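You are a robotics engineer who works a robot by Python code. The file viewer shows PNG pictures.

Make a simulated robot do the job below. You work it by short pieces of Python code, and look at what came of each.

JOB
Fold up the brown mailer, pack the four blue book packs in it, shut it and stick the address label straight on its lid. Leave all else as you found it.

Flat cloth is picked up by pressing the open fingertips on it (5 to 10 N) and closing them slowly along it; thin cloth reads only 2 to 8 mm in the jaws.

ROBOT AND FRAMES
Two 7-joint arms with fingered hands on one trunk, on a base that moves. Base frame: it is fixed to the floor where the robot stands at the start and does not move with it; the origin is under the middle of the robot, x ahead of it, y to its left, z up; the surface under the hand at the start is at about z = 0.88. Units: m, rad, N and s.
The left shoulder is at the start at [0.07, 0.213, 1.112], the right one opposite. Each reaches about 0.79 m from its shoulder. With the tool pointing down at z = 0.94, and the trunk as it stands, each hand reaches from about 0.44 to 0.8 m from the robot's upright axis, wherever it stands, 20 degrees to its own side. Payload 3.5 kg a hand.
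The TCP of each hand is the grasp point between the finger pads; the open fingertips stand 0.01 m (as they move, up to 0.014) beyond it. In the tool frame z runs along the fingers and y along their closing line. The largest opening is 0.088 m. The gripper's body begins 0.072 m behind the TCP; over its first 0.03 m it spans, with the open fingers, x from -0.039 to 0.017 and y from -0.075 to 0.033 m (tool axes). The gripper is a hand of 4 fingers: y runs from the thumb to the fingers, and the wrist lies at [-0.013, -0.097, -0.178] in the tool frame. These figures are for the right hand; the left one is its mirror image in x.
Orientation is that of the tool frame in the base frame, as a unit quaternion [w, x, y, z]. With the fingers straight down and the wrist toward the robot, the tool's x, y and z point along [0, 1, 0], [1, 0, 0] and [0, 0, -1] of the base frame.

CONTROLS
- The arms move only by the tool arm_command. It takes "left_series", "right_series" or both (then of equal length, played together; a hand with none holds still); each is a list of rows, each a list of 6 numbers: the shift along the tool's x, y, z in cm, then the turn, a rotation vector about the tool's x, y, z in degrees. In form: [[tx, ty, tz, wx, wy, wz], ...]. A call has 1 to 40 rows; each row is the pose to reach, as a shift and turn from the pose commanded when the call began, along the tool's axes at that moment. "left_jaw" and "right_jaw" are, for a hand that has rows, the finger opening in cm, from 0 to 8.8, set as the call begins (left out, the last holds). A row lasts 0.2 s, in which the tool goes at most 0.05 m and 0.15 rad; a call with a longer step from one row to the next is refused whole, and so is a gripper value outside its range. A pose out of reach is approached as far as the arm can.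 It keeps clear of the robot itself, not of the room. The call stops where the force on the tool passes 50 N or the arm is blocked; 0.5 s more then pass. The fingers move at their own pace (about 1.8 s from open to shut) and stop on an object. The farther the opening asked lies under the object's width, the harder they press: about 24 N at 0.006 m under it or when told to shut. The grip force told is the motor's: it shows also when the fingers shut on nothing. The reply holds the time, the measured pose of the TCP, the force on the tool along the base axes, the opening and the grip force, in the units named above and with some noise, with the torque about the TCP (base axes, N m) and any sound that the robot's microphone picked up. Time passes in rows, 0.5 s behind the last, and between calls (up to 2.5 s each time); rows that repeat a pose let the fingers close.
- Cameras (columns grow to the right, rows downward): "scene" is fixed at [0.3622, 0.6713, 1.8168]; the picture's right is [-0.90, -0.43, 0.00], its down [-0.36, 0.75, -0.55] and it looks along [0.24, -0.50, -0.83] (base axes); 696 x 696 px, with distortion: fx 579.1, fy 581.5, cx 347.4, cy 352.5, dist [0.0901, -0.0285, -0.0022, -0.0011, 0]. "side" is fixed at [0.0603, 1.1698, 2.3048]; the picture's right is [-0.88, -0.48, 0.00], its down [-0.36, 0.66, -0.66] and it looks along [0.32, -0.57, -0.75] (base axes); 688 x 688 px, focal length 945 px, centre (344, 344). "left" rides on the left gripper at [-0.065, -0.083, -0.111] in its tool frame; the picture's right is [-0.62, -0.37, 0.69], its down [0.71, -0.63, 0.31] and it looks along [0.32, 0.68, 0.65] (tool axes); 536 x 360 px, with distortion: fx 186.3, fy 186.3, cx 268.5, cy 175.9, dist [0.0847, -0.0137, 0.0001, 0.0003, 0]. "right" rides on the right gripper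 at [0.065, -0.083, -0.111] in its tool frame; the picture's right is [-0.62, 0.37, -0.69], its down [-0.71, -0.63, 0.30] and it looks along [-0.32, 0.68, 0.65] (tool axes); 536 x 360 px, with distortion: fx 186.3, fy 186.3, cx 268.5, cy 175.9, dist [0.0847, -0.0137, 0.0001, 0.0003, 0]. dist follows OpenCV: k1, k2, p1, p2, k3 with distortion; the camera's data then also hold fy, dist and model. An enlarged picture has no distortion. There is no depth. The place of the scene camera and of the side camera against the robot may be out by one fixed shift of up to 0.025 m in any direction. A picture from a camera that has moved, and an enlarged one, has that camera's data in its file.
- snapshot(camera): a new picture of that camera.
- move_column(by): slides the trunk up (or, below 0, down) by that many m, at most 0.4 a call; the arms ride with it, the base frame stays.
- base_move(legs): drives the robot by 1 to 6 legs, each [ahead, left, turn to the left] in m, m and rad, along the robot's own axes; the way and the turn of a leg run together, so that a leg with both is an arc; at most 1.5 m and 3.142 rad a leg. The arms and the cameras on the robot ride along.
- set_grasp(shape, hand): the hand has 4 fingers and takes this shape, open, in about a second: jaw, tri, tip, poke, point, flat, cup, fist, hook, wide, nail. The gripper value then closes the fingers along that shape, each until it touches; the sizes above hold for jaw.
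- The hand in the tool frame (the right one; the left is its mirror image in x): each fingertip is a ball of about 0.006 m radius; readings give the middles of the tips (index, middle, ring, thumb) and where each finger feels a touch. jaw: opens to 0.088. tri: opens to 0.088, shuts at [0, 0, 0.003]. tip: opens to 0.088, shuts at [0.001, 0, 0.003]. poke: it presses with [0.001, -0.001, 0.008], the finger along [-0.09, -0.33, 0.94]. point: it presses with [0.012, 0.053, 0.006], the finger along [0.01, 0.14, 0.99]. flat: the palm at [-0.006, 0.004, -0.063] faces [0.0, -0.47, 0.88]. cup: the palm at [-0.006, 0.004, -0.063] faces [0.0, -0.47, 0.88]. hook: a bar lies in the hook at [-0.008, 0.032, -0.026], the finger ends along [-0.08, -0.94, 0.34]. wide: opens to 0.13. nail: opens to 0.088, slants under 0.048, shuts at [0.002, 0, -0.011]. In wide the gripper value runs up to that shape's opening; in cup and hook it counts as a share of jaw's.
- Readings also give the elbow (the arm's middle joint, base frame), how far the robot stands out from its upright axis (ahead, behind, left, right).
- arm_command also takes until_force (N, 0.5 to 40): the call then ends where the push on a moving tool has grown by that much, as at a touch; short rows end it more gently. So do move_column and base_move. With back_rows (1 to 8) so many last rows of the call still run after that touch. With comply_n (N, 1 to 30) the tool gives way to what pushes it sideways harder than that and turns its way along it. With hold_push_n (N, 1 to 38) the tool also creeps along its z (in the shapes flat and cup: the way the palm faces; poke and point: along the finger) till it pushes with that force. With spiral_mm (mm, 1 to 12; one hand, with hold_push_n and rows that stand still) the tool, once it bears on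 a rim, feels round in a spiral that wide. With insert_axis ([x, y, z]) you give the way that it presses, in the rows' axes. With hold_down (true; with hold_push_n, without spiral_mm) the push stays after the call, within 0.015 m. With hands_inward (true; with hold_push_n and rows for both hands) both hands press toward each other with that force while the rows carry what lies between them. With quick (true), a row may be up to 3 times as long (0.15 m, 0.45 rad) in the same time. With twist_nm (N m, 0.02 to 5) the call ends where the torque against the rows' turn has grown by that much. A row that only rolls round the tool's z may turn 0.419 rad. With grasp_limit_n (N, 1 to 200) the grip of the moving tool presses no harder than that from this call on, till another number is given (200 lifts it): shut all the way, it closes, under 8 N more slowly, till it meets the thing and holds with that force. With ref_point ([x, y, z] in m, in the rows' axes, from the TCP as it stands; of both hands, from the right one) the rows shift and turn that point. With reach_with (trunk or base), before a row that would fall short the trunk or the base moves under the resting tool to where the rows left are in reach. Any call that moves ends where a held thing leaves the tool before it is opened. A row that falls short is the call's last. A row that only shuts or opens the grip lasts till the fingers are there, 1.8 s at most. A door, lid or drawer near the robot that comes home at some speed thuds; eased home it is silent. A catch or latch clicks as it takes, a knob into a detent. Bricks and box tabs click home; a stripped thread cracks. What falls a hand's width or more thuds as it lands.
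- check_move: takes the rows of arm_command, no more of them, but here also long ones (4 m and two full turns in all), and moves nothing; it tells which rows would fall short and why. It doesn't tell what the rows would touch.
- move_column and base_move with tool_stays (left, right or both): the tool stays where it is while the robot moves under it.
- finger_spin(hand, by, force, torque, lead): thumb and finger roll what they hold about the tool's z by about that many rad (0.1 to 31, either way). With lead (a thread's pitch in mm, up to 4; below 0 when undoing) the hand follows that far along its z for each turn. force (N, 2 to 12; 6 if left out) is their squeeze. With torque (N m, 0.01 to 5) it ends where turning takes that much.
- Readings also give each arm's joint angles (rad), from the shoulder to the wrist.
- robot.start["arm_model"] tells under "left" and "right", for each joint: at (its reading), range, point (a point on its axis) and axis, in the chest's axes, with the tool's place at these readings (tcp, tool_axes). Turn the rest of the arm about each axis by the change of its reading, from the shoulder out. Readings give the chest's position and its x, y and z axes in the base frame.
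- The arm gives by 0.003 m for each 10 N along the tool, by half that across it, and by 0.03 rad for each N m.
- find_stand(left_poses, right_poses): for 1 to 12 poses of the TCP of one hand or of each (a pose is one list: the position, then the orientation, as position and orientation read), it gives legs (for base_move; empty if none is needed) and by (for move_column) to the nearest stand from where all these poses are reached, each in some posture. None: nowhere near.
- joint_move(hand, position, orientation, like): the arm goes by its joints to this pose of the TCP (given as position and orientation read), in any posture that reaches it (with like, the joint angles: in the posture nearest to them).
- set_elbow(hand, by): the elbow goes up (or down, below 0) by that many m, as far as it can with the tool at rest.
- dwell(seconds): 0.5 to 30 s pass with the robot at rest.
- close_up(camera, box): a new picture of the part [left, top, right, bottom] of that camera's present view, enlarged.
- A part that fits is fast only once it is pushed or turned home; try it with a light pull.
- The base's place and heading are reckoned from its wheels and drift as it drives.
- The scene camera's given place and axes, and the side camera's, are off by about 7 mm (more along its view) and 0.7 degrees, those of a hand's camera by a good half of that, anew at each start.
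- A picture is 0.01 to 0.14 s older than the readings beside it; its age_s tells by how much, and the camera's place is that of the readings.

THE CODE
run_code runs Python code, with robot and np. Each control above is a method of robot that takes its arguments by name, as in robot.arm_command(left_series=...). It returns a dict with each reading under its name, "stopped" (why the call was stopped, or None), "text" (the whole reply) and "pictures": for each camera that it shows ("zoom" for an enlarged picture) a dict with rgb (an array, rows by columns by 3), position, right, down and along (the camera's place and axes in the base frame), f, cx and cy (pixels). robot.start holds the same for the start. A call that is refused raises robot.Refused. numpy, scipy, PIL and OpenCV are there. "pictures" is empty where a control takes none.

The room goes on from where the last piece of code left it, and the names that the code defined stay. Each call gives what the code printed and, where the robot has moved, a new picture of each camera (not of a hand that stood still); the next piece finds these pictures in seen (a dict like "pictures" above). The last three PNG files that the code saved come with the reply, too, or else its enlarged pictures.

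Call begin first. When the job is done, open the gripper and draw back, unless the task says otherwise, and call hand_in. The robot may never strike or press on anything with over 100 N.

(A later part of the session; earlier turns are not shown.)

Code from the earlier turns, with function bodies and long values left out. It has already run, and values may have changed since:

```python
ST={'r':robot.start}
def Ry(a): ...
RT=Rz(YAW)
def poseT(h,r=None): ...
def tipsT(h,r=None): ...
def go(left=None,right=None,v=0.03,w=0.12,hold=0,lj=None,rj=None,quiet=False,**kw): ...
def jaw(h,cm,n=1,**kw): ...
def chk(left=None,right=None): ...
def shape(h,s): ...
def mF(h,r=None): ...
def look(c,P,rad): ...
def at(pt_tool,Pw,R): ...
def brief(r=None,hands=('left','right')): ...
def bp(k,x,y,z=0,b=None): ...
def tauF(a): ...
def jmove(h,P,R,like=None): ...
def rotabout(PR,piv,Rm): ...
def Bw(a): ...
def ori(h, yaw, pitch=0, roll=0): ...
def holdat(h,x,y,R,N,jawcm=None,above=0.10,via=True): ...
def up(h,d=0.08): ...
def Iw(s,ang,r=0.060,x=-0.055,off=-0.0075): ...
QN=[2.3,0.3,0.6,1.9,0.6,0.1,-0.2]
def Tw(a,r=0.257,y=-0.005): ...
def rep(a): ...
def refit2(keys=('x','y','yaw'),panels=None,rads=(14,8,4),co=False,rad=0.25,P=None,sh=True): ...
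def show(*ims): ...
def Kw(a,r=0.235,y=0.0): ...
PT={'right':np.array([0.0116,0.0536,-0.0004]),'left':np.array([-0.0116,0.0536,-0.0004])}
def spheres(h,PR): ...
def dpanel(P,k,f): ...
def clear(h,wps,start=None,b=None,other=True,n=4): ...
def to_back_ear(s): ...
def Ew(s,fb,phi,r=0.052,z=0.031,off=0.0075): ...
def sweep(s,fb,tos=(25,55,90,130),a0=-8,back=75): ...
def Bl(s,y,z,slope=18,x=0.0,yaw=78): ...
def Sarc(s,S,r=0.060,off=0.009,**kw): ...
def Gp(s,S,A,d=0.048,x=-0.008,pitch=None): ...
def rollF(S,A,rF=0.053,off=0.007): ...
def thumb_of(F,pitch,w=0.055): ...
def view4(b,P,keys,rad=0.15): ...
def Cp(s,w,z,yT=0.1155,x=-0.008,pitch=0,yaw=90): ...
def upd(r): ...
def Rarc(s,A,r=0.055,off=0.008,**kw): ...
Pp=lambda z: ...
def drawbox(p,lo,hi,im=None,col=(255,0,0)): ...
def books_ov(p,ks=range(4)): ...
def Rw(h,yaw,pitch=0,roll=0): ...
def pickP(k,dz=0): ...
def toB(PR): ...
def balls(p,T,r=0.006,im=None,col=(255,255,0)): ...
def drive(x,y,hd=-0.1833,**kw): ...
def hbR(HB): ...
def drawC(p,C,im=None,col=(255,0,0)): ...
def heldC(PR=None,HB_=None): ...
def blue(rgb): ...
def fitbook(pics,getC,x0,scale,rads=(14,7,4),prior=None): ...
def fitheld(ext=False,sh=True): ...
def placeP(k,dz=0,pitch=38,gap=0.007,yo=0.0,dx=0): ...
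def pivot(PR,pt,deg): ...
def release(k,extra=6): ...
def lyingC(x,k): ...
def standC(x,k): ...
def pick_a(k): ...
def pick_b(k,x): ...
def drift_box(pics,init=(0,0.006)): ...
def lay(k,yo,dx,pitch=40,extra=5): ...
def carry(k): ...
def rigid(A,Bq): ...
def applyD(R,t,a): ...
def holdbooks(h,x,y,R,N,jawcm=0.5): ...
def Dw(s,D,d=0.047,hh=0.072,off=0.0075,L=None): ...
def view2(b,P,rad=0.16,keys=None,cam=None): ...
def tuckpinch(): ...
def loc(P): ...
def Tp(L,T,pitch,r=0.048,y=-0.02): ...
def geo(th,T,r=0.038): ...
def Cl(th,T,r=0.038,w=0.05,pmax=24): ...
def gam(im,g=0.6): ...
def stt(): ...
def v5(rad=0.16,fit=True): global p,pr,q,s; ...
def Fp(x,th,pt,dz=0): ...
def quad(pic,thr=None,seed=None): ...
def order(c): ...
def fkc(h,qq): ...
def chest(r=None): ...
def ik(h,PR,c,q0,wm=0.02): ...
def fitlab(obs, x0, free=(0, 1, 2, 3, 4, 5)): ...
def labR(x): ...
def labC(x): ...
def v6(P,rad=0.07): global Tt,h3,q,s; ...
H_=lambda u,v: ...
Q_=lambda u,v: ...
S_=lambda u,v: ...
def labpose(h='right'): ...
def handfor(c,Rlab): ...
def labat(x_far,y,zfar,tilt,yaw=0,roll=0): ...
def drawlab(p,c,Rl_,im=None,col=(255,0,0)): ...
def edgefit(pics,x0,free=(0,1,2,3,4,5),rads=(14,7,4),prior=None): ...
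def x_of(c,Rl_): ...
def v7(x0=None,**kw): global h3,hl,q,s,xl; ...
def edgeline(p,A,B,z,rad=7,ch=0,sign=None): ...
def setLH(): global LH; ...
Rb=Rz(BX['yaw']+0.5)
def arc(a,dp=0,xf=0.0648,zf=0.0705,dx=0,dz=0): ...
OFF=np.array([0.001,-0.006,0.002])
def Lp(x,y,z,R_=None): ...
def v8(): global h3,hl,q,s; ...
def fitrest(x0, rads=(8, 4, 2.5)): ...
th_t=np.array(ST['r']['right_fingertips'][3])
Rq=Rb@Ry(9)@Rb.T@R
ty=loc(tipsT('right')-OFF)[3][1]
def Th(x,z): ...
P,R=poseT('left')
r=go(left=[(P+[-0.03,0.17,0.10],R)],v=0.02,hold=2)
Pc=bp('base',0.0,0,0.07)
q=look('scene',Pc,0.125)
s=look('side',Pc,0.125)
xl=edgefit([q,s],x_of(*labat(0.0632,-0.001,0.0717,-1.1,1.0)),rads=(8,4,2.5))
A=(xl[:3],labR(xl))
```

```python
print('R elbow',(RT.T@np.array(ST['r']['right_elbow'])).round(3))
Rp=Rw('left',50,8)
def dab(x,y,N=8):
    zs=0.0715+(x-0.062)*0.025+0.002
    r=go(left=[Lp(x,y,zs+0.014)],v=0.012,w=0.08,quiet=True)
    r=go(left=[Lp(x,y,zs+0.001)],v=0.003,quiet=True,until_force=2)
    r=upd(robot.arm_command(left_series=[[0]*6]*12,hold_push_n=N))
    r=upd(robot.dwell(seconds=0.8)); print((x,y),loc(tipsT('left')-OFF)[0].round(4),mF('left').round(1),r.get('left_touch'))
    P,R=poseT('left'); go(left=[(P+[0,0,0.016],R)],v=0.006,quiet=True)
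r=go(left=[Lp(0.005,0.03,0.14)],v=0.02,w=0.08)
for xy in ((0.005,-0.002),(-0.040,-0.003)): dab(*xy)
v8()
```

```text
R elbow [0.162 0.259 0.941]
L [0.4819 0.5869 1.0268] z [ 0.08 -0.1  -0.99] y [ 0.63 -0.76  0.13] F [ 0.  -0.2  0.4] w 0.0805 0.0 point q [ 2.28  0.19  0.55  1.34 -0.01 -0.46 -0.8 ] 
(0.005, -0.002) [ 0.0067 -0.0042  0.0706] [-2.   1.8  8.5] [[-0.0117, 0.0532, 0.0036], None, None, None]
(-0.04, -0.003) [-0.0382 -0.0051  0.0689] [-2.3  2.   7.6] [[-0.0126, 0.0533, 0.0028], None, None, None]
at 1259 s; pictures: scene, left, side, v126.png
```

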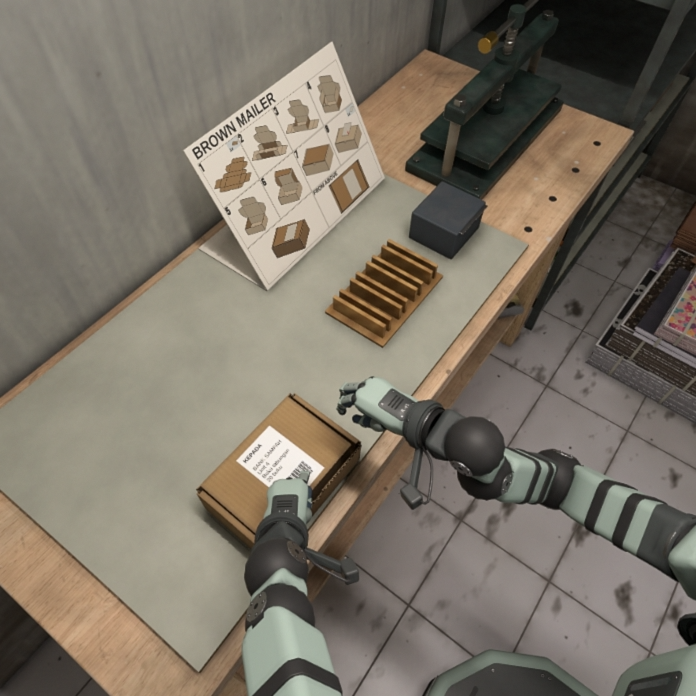

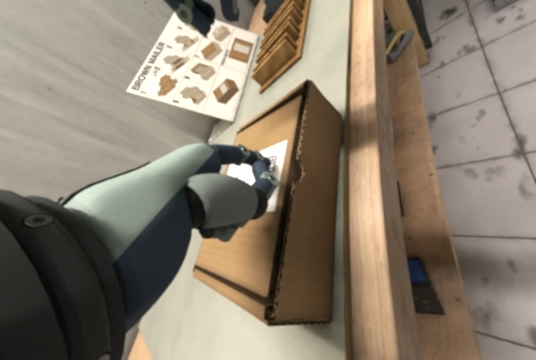

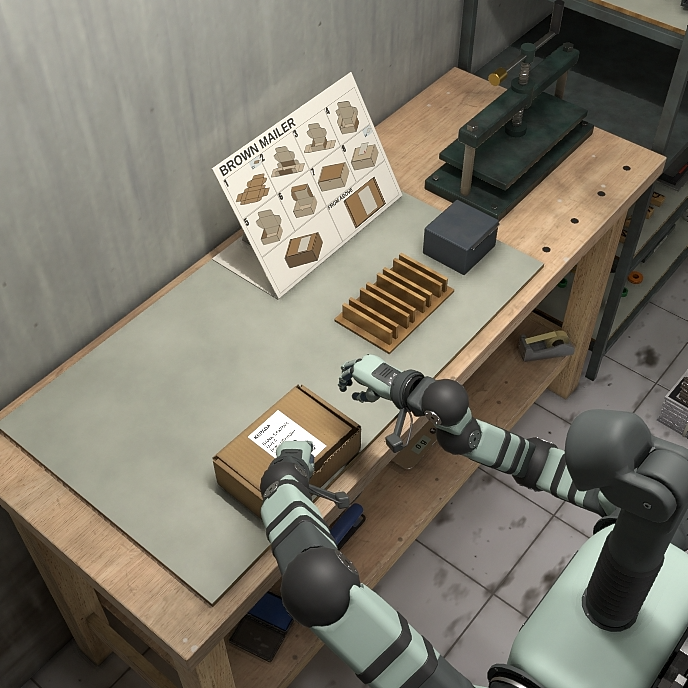

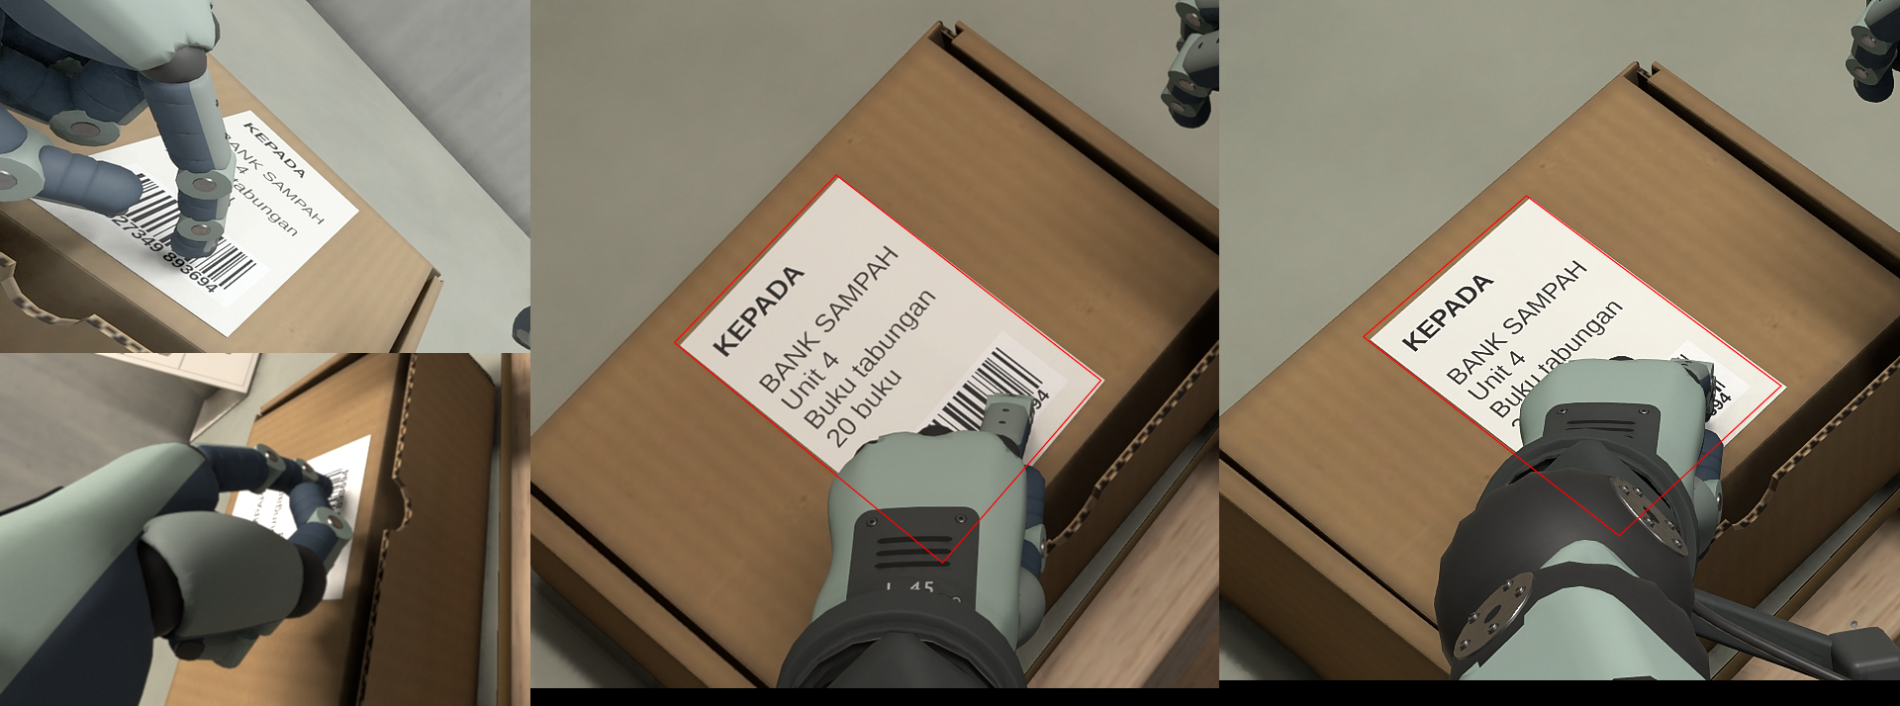

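```python
for xy in ((-0.041,0.025),(-0.041,-0.028),(0.050,-0.026),(0.050,0.027)): dab(*xy)
P,R=poseT('left'); r=go(left=[(P+[0,0.01,0.04],R),(np.array([0.50,0.73,1.06]),R)],v=0.02,hold=2)
Pc=bp('base',0.0,0,0.07)
q=look('scene',Pc,0.135); s=look('side',Pc,0.135)
xl=edgefit([q,s],xl,rads=(6,3,2.5)); xl_b=xl.copy(); show(q['rgb'],s['rgb'])
for p_ in (q,s):
    print('back',edgeline(p_,(0.076,-0.09),(0.076,0.09),0.0705,ch=[1,0,-1]),'front',edgeline(p_,(-0.060,-0.085),(-0.061,0.085),0.068,ch=[1,0,0]),
     'right',edgeline(p_,(0.065,-0.097),(-0.05,-0.097),0.069,rad=5,ch=[1,0,0]))
```

```text
(-0.041, 0.025) [-0.0405  0.0256  0.0696] [-1.8  1.6  7.5] [[-0.0108, 0.0538, 0.0043], None, None, None]
(-0.041, -0.028) [-0.041  -0.0308  0.0688] [-1.1  1.5  7.8] [[-0.0108, 0.053, 0.0044], None, None, None]
(0.05, -0.026) [ 0.0521 -0.0282  0.0721] [-1.5  1.4  7.7] [[-0.0123, 0.0528, 0.0039], None, None, None]
(0.05, 0.027) [0.0527 0.0253 0.0732] [-2.1  0.9  7.2] [[-0.011, 0.0556, 0.0026], None, None, None]
L [0.5009 0.7313 1.0595] z [ 0.09 -0.11 -0.99] y [ 0.64 -0.76  0.14] Fm [-0.2  0.4  0.1] w 0.0807 0.0 point q [ 2.33  0.39  0.34  1.21 -0.2  -0.72 -0.89] 
label [ 0.5067  0.5143  0.9637 -0.0671 -1.4154  0.4512] n [120, 120] mad 0.16 yaw-box 1.15
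[[ 0.0617  0.037   0.0714]
 [ 0.0633 -0.0392  0.0708]
 [-0.051  -0.0415  0.068 ]
 [-0.0525  0.0347  0.0686]]
back (0.49, 0.0772, -0.0089, 0.03) front (0.52, -0.0593, -0.0, 0.02) right (-0.09, 0.0037, -0.0975, 0.02)
back (0.49, 0.0771, -0.0002, 0.02) front (0.5, -0.06, 0.0138, 0.05) right (-0.41, 0.0017, -0.0978, 0.03)
at 1292 s; pictures: scene, left, side, v127.png
```

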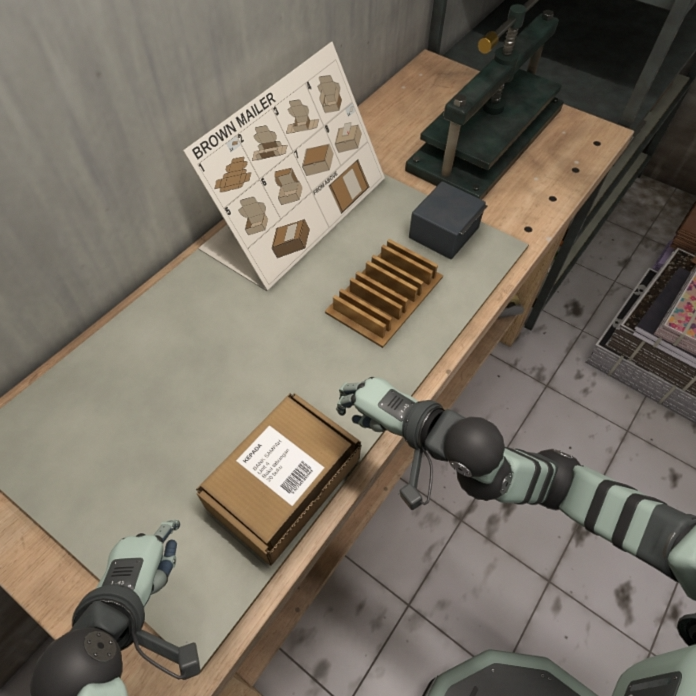

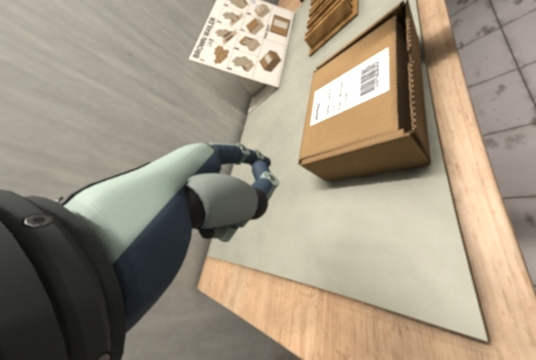

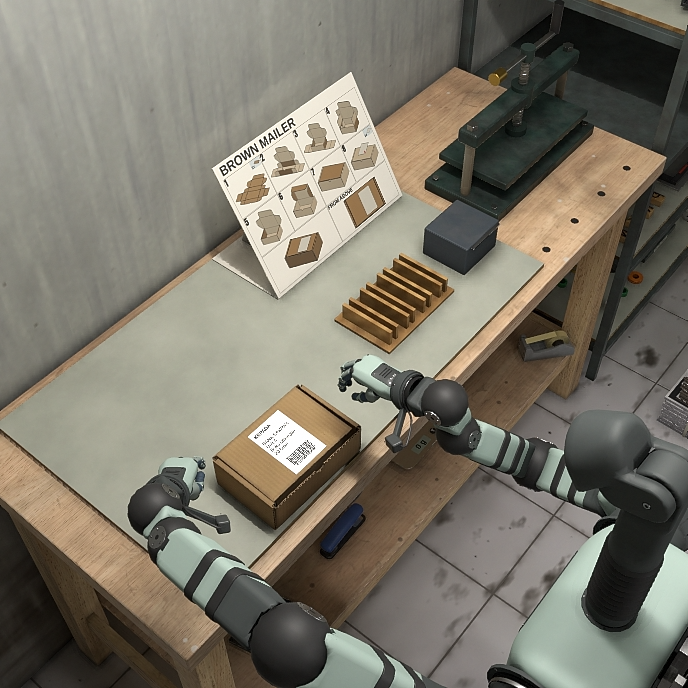

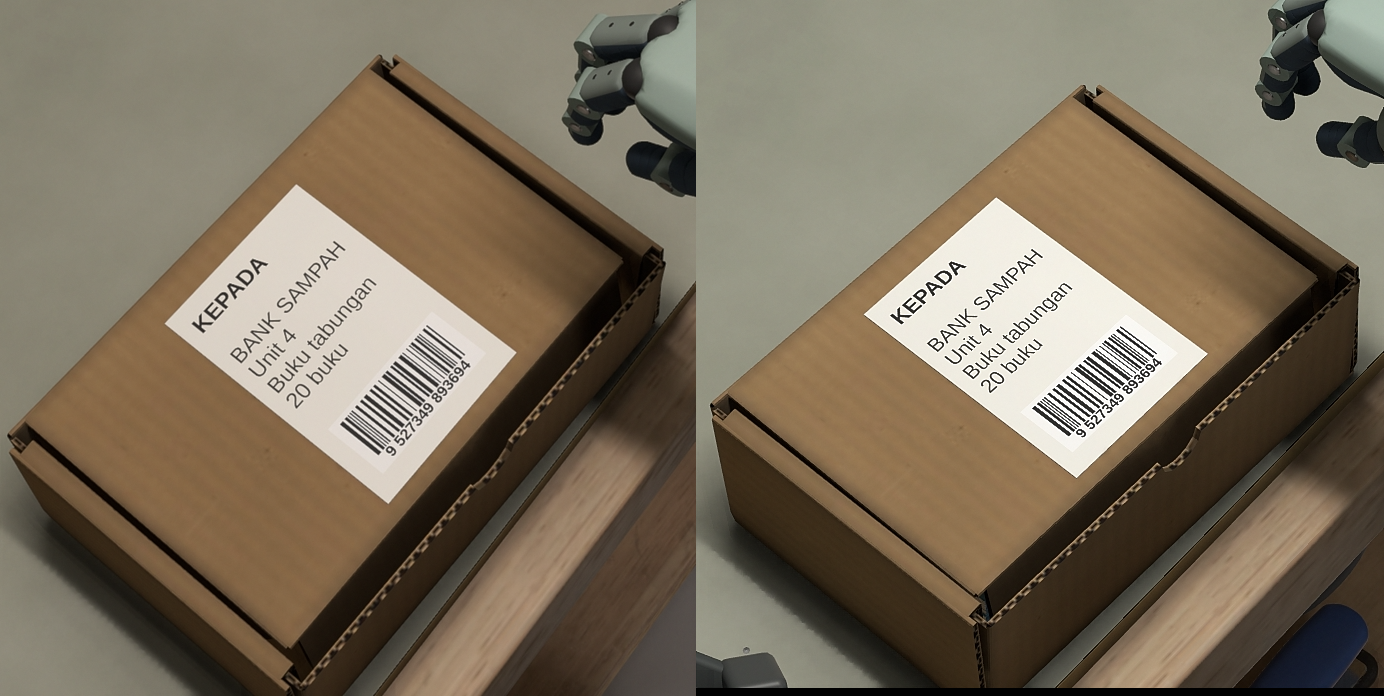

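```python
r=go(left=[Lp(0.0,0.03,0.13),Lp(0.0,-0.006,0.088)],v=0.015,w=0.08,quiet=True)
r=go(left=[Lp(0.0,-0.006,0.075)],v=0.003,quiet=True,until_force=2)
r=upd(robot.arm_command(left_series=[[0]*6]*10,hold_push_n=2.0)); brief(r,('left',))
P,R=poseT('left'); t0=loc(tipsT('left')-OFF)[0]
for k in (1,2):
    P,R=poseT('left')
    r=go(left=[(P+[0.004,0.003,0],R)],v=0.001,hold=3,hold_push_n=2.0); print(loc(tipsT('left')-OFF)[0].round(4)-t0.round(4))
P,R=poseT('left'); go(left=[(P+[0,0,0.02],R)],v=0.005,quiet=True)
r=go(left=[(P+[0,0.02,0.06],R),(np.array([0.50,0.73,1.06]),R)],v=0.02,hold=2)
q=look('scene',Pc,0.135); s=look('side',Pc,0.135)
xl=edgefit([q,s],xl,rads=(14,6,3,2.5)); print((xl-xl_b).round(4))
for p_ in (q,s):
    print('back',edgeline(p_,(0.076,-0.09),(0.076,0.09),0.0705,ch=[1,0,-1]),'front',edgeline(p_,(-0.060,-0.085),(-0.061,0.085),0.068,ch=[1,0,0]),
     'right',edgeline(p_,(0.065,-0.097),(-0.05,-0.097),0.069,rad=5,ch=[1,0,0]))
show(q['rgb'],s['rgb'])
```

```text
L [0.4771 0.5516 0.9599] z [ 0.09 -0.11 -0.99] y [ 0.64 -0.76  0.14] Fm [-0.1  0.5  1.2] w 0.0001 0.0 point q [ 2.18  0.09  0.5   1.38 -0.09 -0.28 -0.76] {'touch': [[-0.0131, 0.0535, 0.0035], None, None, None]}
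L [0.4815 0.5555 0.9609] z [ 0.09 -0.11 -0.99] y [ 0.64 -0.76  0.14] Fm [-0.9 -0.8  2.6] w 0.0806 0.1 point q [ 2.17  0.09  0.49  1.35 -0.1  -0.3  -0.76] {'touch': [[-0.0105, 0.0517, 0.0038], None, None, None]}
[0.0039 0.0056 0.0014]
L [0.4861 0.5567 0.9602] z [ 0.09 -0.11 -0.99] y [ 0.64 -0.76  0.14] Fm [-1.2 -0.6  2.9] w 0.0 0.0 point q [ 2.16  0.09  0.49  1.33 -0.1  -0.31 -0.76] {'touch': [[-0.0121, 0.052, 0.0041], None, None, None]}
[0.0079 0.0071 0.0007]
L [0.5018 0.7305 1.059 ] z [ 0.09 -0.11 -0.99] y [ 0.63 -0.76  0.15] Fm [ 0.1 -0.2  0.3] w 0.0 0.0 point q [ 2.31  0.39  0.35  1.18 -0.21 -0.74 -0.88] 
label [ 0.5068  0.5143  0.9637 -0.0656 -1.4197  0.4537] n [120, 120] mad 0.16 yaw-box 1.15
[[ 0.0617  0.037   0.0714]
 [ 0.0633 -0.0392  0.0708]
 [-0.051  -0.0415  0.068 ]
 [-0.0525  0.0347  0.0686]]
[ 0.      0.     -0.      0.0015 -0.0043  0.0025]
back (0.49, 0.077, 0.0095, 0.02) front (0.5, -0.0594, 0.0128, 0.01) right (-0.1, 0.0115, -0.0975, 0.02)
back (0.48, 0.0771, -0.0002, 0.02) front (0.49, -0.0598, -0.0001, 0.05) right (-0.42, 0.0078, -0.0978, 0.03)
at 1307 s; pictures: scene, left, side, v128.png
```

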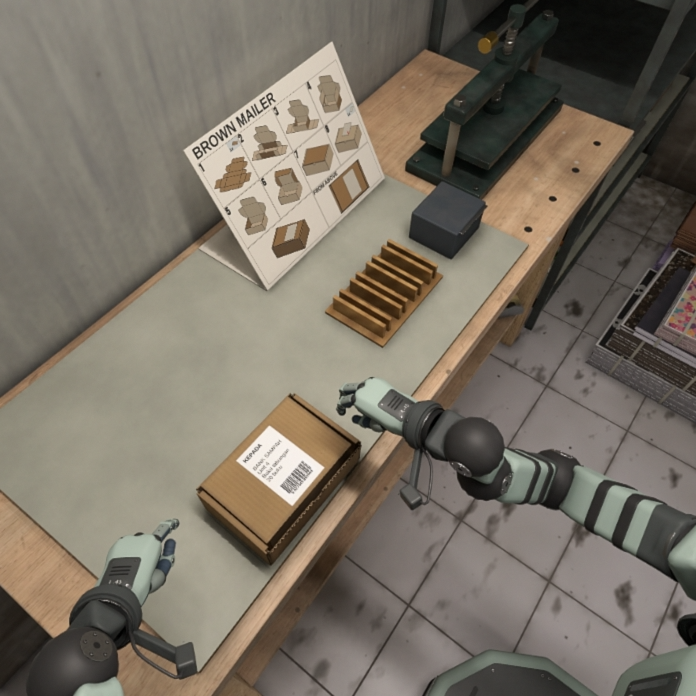

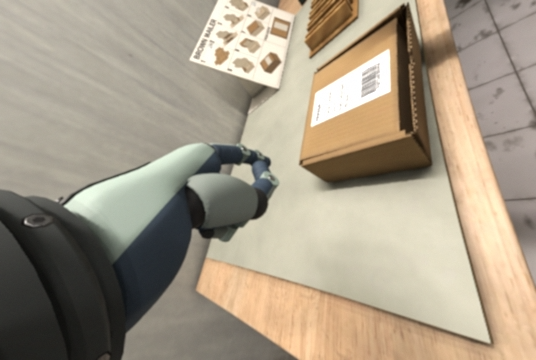

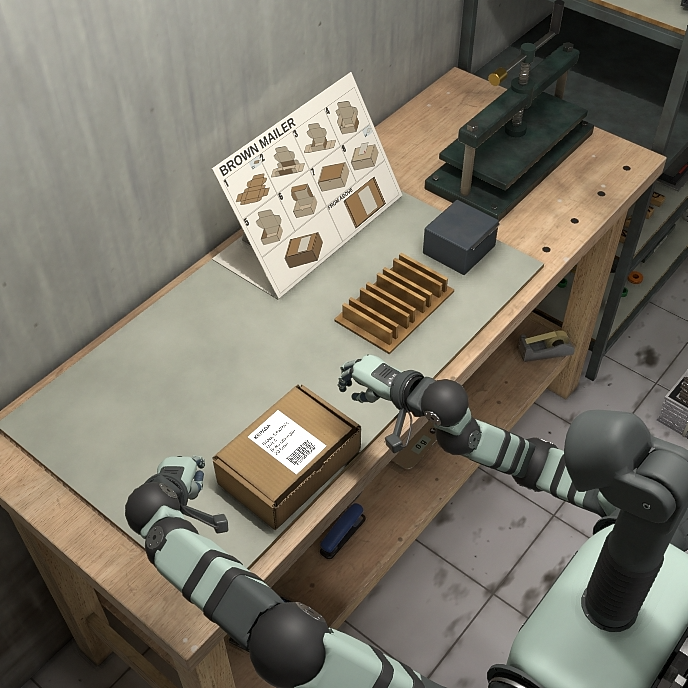

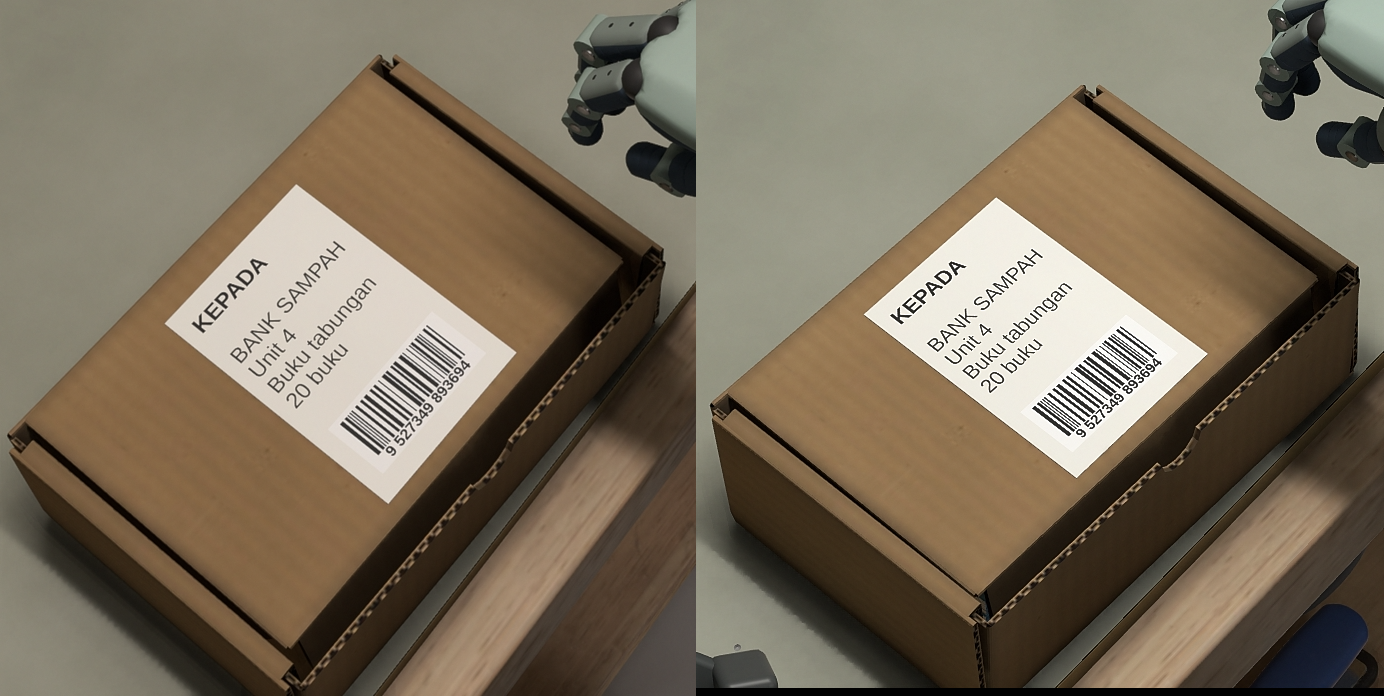

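```python
r=go(left=[Lp(0.005,0.03,0.13)],v=0.02,w=0.08,quiet=True)
Rp=Rw('left',50,0)
dab(0.005,-0.001,14)
P,R=poseT('left')
r=go(left=[(P+[0,0.02,0.05],R),(np.array([0.44,0.80,1.14]),Rw('left',20,10))],v=0.02,w=0.08,hold=2)
shape('left','jaw')
P,R=poseT('right')
chk(right=[(P+[0.03,-0.02,0.06],Rw('right',0,38))])
```

```text
(0.005, -0.001) [ 0.0071 -0.0034  0.0713] [-3.2  3.6 13.7] [[-0.0118, 0.0579, 0.0034], None, None, None]
L [0.4404 0.8017 1.1398] z [ 0.16 -0.06 -0.98] y [ 0.93 -0.34  0.17] Fm [-0.3  0.1  0.2] w 0.0806 0.0 point q [ 2.82  0.43  0.16  1.63  0.07 -0.47 -0.6 ] 
L [0.4402 0.8017 1.1399] z [ 0.16 -0.06 -0.98] y [ 0.93 -0.34  0.17] F [-0.  -0.3  0.1] w 0.0808 0.1 jaw q [ 2.82  0.42  0.16  1.63  0.07 -0.47 -0.6 ] 
right hand would fall short: row 1 (row 1: joint 3, 7 at its end (1 is at the shoulder); short by 0.059 m and 0.105 rad; another posture of the arm reaches the last pose; with reach_with the robot looks for a place from which the rows are in reach)
right fingertips at the last pose, as now bent (base frame): [[0.553, 0.31, 1.129], [0.55, 0.295, 1.129], [0.504, 0.29, 1.158], [0.534, 0.306, 1.115]]
at 1322 s; pictures: scene, left, side
```

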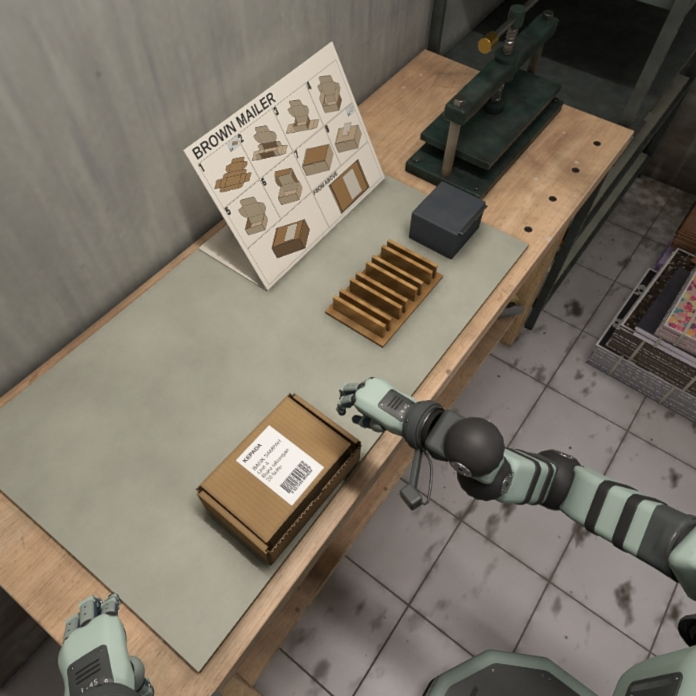

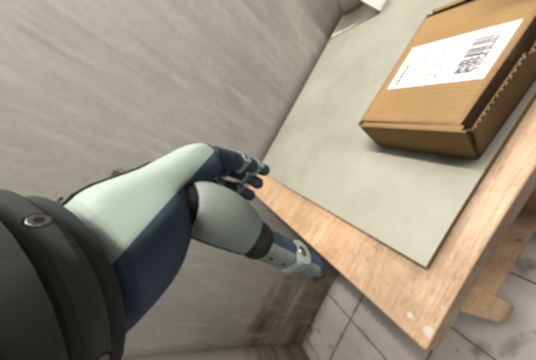

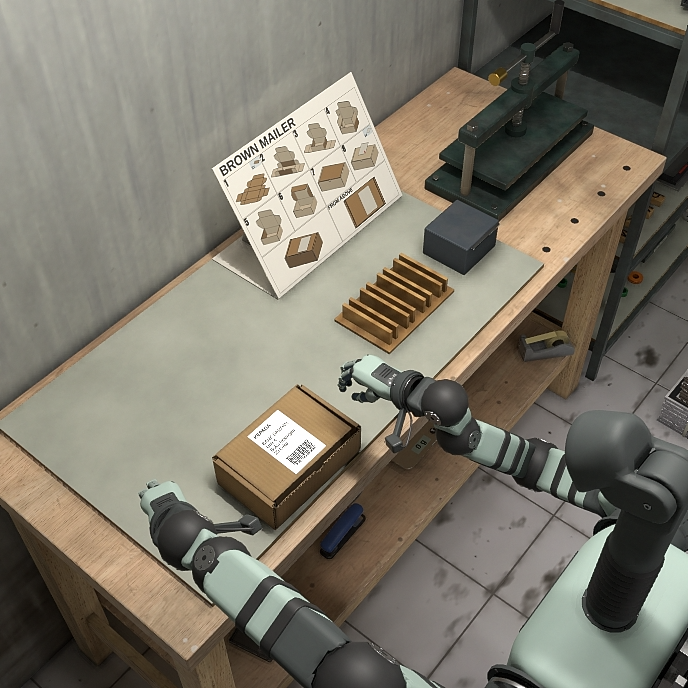

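```python
r=upd(robot.move_column(by=0.13)); brief(r)
shape('right','jaw'); jaw('right',8.5,n=2,grasp_limit_n=200)
drive(-0.26,0.55)
r=upd(robot.dwell(seconds=15)); brief(r)
q=look('scene',Pc,0.135); s=look('side',Pc,0.135)
xl=edgefit([q,s],xl,rads=(10,5,3,2.5)); print((xl-xl_b).round(4))
for p_ in (q,s):
    print('back',edgeline(p_,(0.076,-0.09),(0.076,0.09),0.0705,ch=[1,0,-1]),'front',edgeline(p_,(-0.060,-0.085),(-0.061,0.085),0.068,ch=[1,0,0]))
show(q['rgb'],s['rgb'])
a=robot.start['pictures']['side']['rgb']; b=robot.snapshot(camera='side')['pictures']['side']['rgb']
d=np.clip(np.abs(a.astype(float)/a.mean()-b.astype(float)/b.mean())*300,0,255).astype(np.uint8)
show(np.asarray(a),np.asarray(b),d)
```

```text
L [0.4405 0.8011 1.2684] z [ 0.16 -0.06 -0.99] y [ 0.93 -0.34  0.17] F [-0.  -0.3  0.3] w 0.0854 0.0 jaw q [ 2.81  0.44  0.17  1.63  0.09 -0.46 -0.61] 
R [0.4465 0.4193 1.1948] z [ 0.52 -0.   -0.86] y [0.86 0.   0.52] F [ 0.4 -0.  -0.1] w 0.0097 0.0 tri q [ 0.82  0.32  2.56  2.09 -0.54  1.62 -3.02] 
R [0.4459 0.4194 1.1953] z [ 0.52 -0.   -0.86] y [0.86 0.   0.52] F [-1.   0.4  0.8] w 0.0825 0.0 jaw q [ 0.82  0.33  2.56  2.09 -0.54  1.63 -3.02] 
R [0.4468 0.4192 1.195 ] z [ 0.52 -0.   -0.86] y [0.86 0.   0.52] Fm [ 0.1  0.1 -0.2] w 0.0789 0.0 jaw q [ 0.82  0.33  2.56  2.09 -0.54  1.63 -3.02] 
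base [-0.2617  0.5485  0.    ] -0.157 None
L [0.3176 0.8038 1.271 ] z [ 0.16 -0.06 -0.98] y [ 0.93 -0.34  0.17] Fm [ 0.1  0.  -0. ] w 0.0854 0.0 jaw q [ 2.82  0.44  0.17  1.63  0.09 -0.47 -0.61] 
R [0.325  0.4216 1.1952] z [ 0.51 -0.01 -0.86] y [ 0.86 -0.    0.51] Fm [ 0. -0.  0.] w 0.0789 0.0 jaw q [ 0.82  0.32  2.56  2.09 -0.54  1.63 -3.02] 
label [ 0.5075  0.5142  0.9636 -0.0756 -1.3971  0.4533] n [120, 120] mad 0.15 yaw-box 1.14
[[ 0.0625  0.037   0.0713]
 [ 0.064  -0.0392  0.0707]
 [-0.0502 -0.0415  0.0679]
 [-0.0517  0.0347  0.0685]]
[ 0.0008 -0.0001 -0.0001 -0.0084  0.0183  0.0022]
back (0.49, 0.0779, -0.0119, 0.02) front (0.52, -0.0584, -0.0112, 0.02)
back (0.48, 0.0779, -0.0092, 0.02) front (0.49, -0.0588, -0.0266, 0.05)
at 1348 s; pictures: scene, right, left, side, v129.png, v130.png
```

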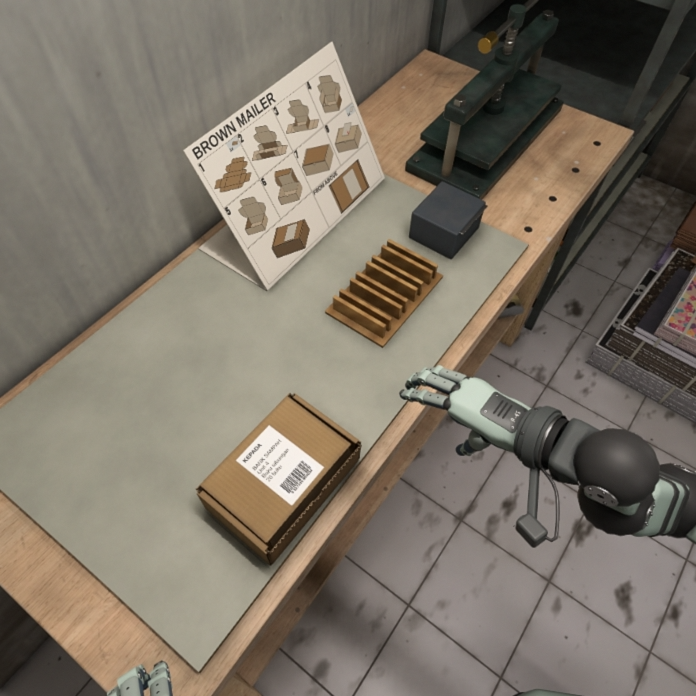

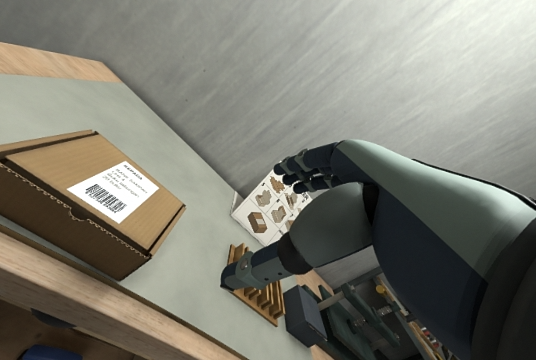

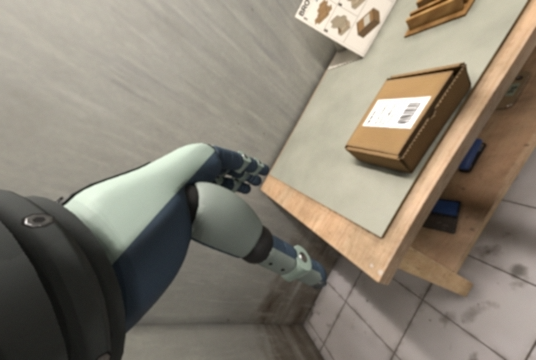

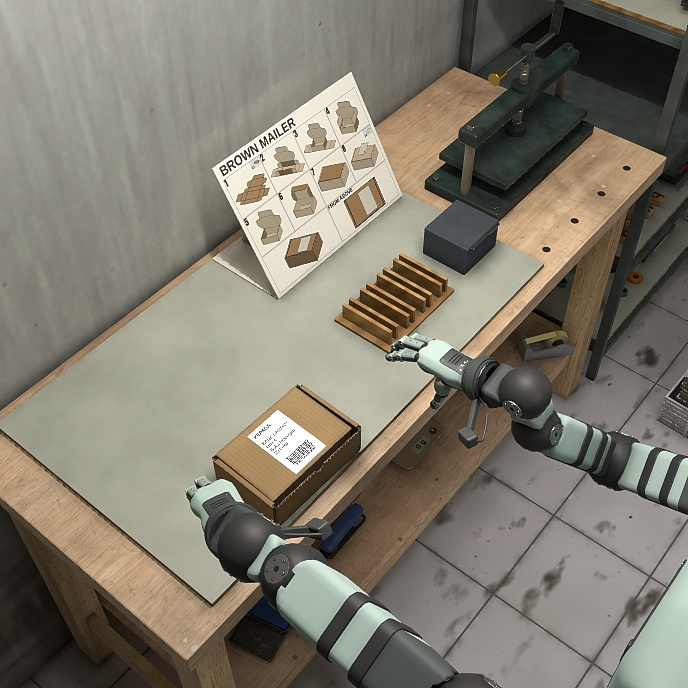

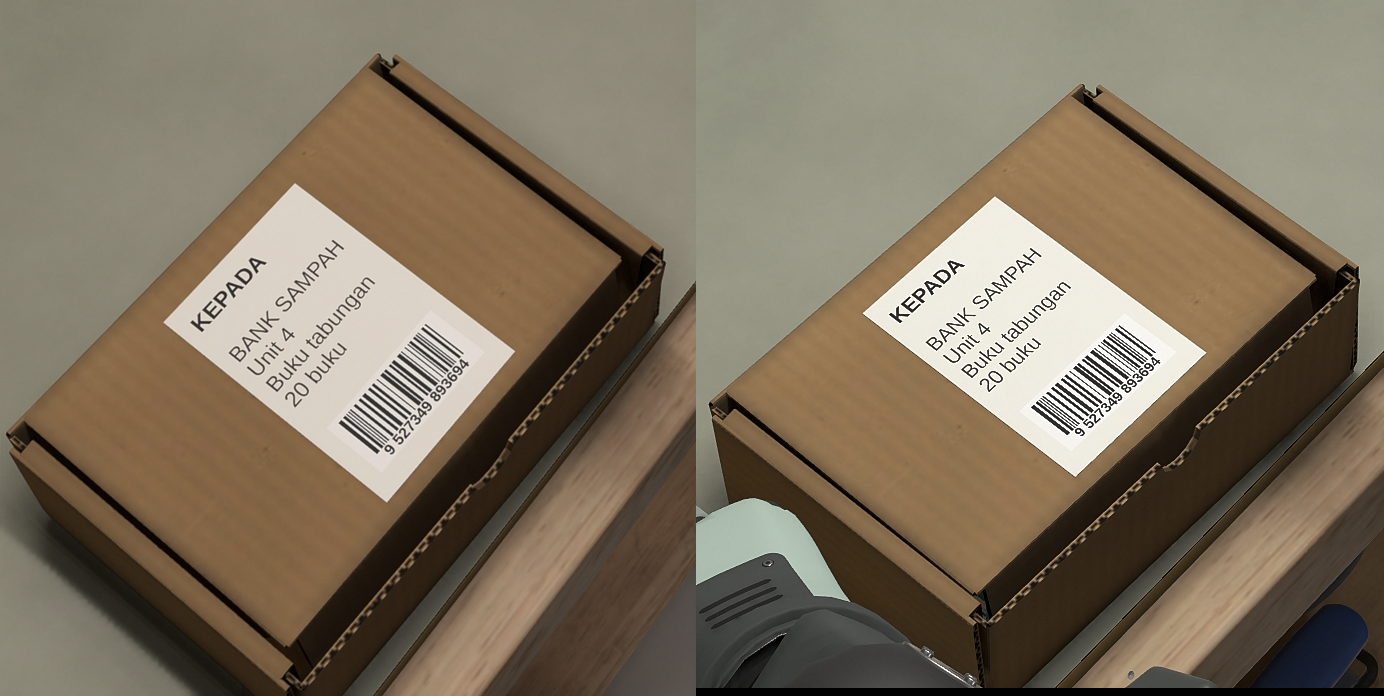

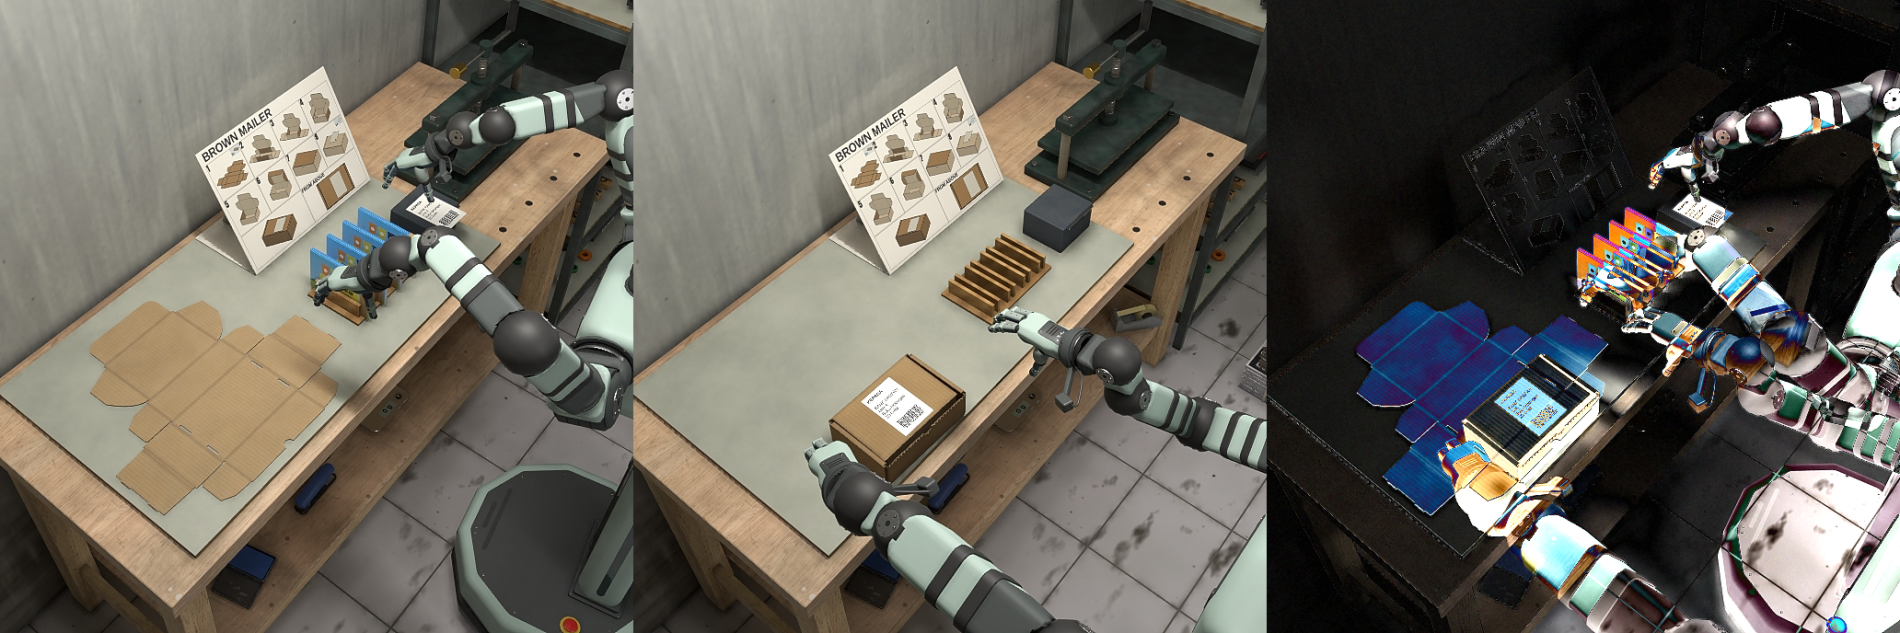

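```python
jmove('right',[0.33,0.36,1.22],Rw('right',0,15),like=QN)
shape('right','point'); shape('left','point')
drive(-0.13,0.55)
r=upd(robot.move_column(by=-0.06)); brief(r); print(chest()[0])
```

```text
R [0.3307 0.3599 1.2198] z [ 0.26 -0.   -0.97] y [0.97 0.   0.26] F [-0.4 -0.7 -0.2] w 0.0789 0.0 jaw q [ 2.57  0.59  0.78  1.85  0.85  0.13 -0.37] 
R [0.3307 0.3602 1.2197] z [ 0.26 -0.   -0.97] y [0.97 0.   0.26] F [ 0.4  0.1 -0.2] w 0.0 0.0 point q [ 2.56  0.59  0.78  1.85  0.85  0.13 -0.38] 
L [0.3175 0.8034 1.2711] z [ 0.16 -0.06 -0.98] y [ 0.92 -0.34  0.17] F [1.4 0.8 0.2] w 0.0 0.1 point q [ 2.82  0.44  0.17  1.63  0.09 -0.47 -0.61] 
base [-0.133   0.5464  0.    ] -0.156 None
L [0.4468 0.8069 1.2117] z [ 0.16 -0.06 -0.99] y [ 0.93 -0.33  0.17] F [-0.3  0.8 -0.4] w 0.0 0.0 point q [ 2.81  0.44  0.17  1.63  0.09 -0.47 -0.61] 
R [0.4593 0.3649 1.159 ] z [ 0.26 -0.   -0.97] y [0.97 0.01 0.26] F [ 0.4 -0.3 -0.1] w 0.0 0.1 point q [ 2.56  0.59  0.78  1.84  0.85  0.13 -0.38] 
[-0.1277  0.5514  1.1909]
at 1361 s; pictures: scene, right, left, side
```

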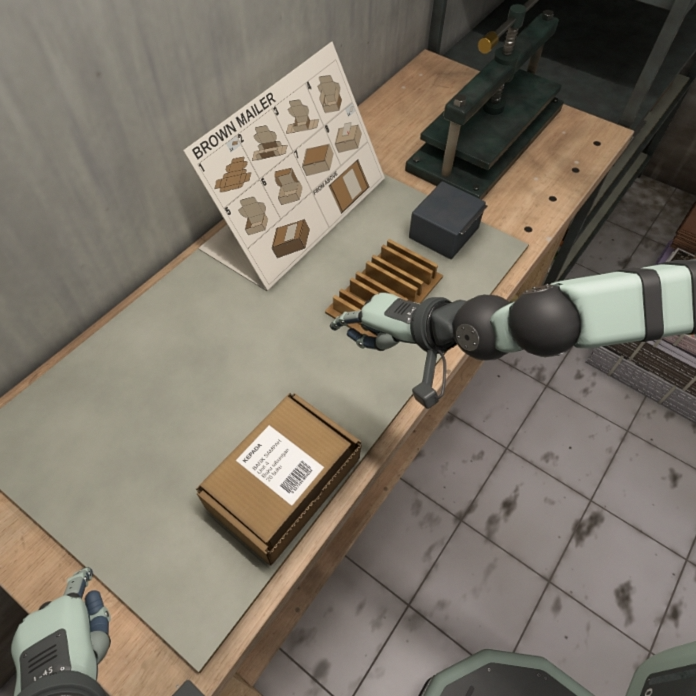

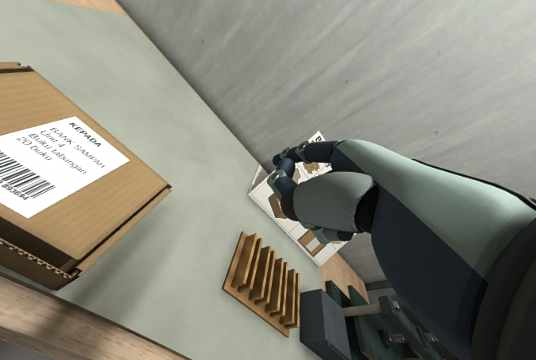

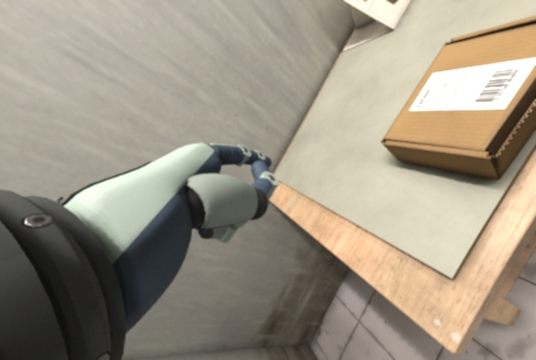

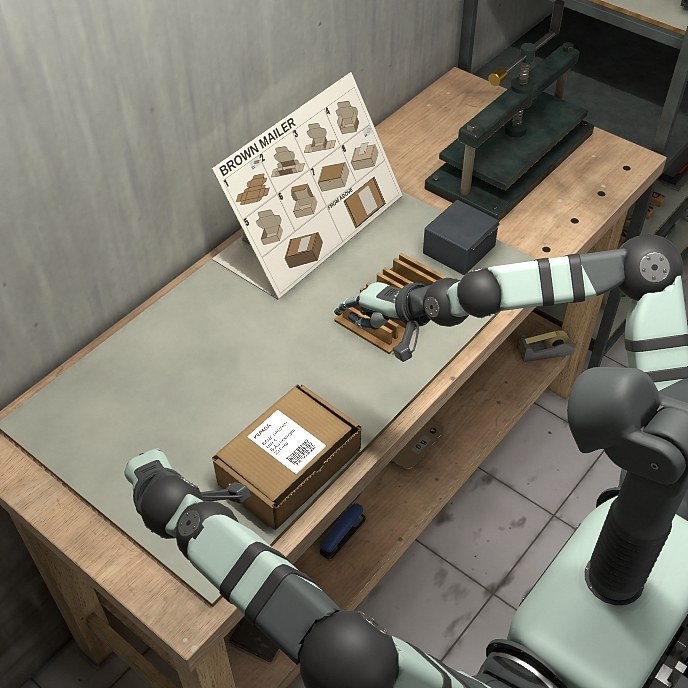

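```python
RpL=Rw('left',45,0); RpR=Rw('right',25,20)
def Li(x,z,y=0.0): return at(PT['left'],bp('base',x,y,z)+OFF,RpL)
def Ri(x,z,y=0.0): return at(PT['right'],bp('base',x,y,z)+OFF,RpR)
WL=[Li(0.08,0.14,0.03),Li(0.096,0.10)]; WR=[Ri(-0.09,0.15,-0.04),Ri(-0.098,0.10)]
chk(left=WL+[Li(0.096,0.062),Li(0.075,0.062)],right=WR+[Ri(-0.098,0.05),Ri(-0.075,0.05)])
clear('right',WR+[Ri(-0.098,0.05),Ri(-0.075,0.05)]); 
sl=spheres('left',Li(0.08,0.062)); sr=spheres('right',Ri(-0.078,0.05))
print(min((round(np.linalg.norm(a[0]-b[0])-a[1]-b[1],3),k,j) for k,a in sl.items() for j,b in sr.items()))
```

```text
every row is in reach
left fingertips at the last pose, as now bent (base frame): [[0.66, 0.395, 0.956], [0.643, 0.455, 1.004], [0.653, 0.464, 1.009], [0.642, 0.416, 0.979]]
right fingertips at the last pose, as now bent (base frame): [[0.514, 0.425, 0.945], [0.45, 0.388, 0.971], [0.45, 0.374, 0.974], [0.482, 0.42, 0.958]]
clear [(('palm', 'P_F'), 45, 0.97), (('palm', 'P_L'), 53, 0.97), (('palm', 'P_T'), 53, 0.97), (('palm', 'P_eFr'), 60, 0.97)]
(np.float64(0.095), 'cam', 'palm')
at 1361 s; pictures: scene, side
```

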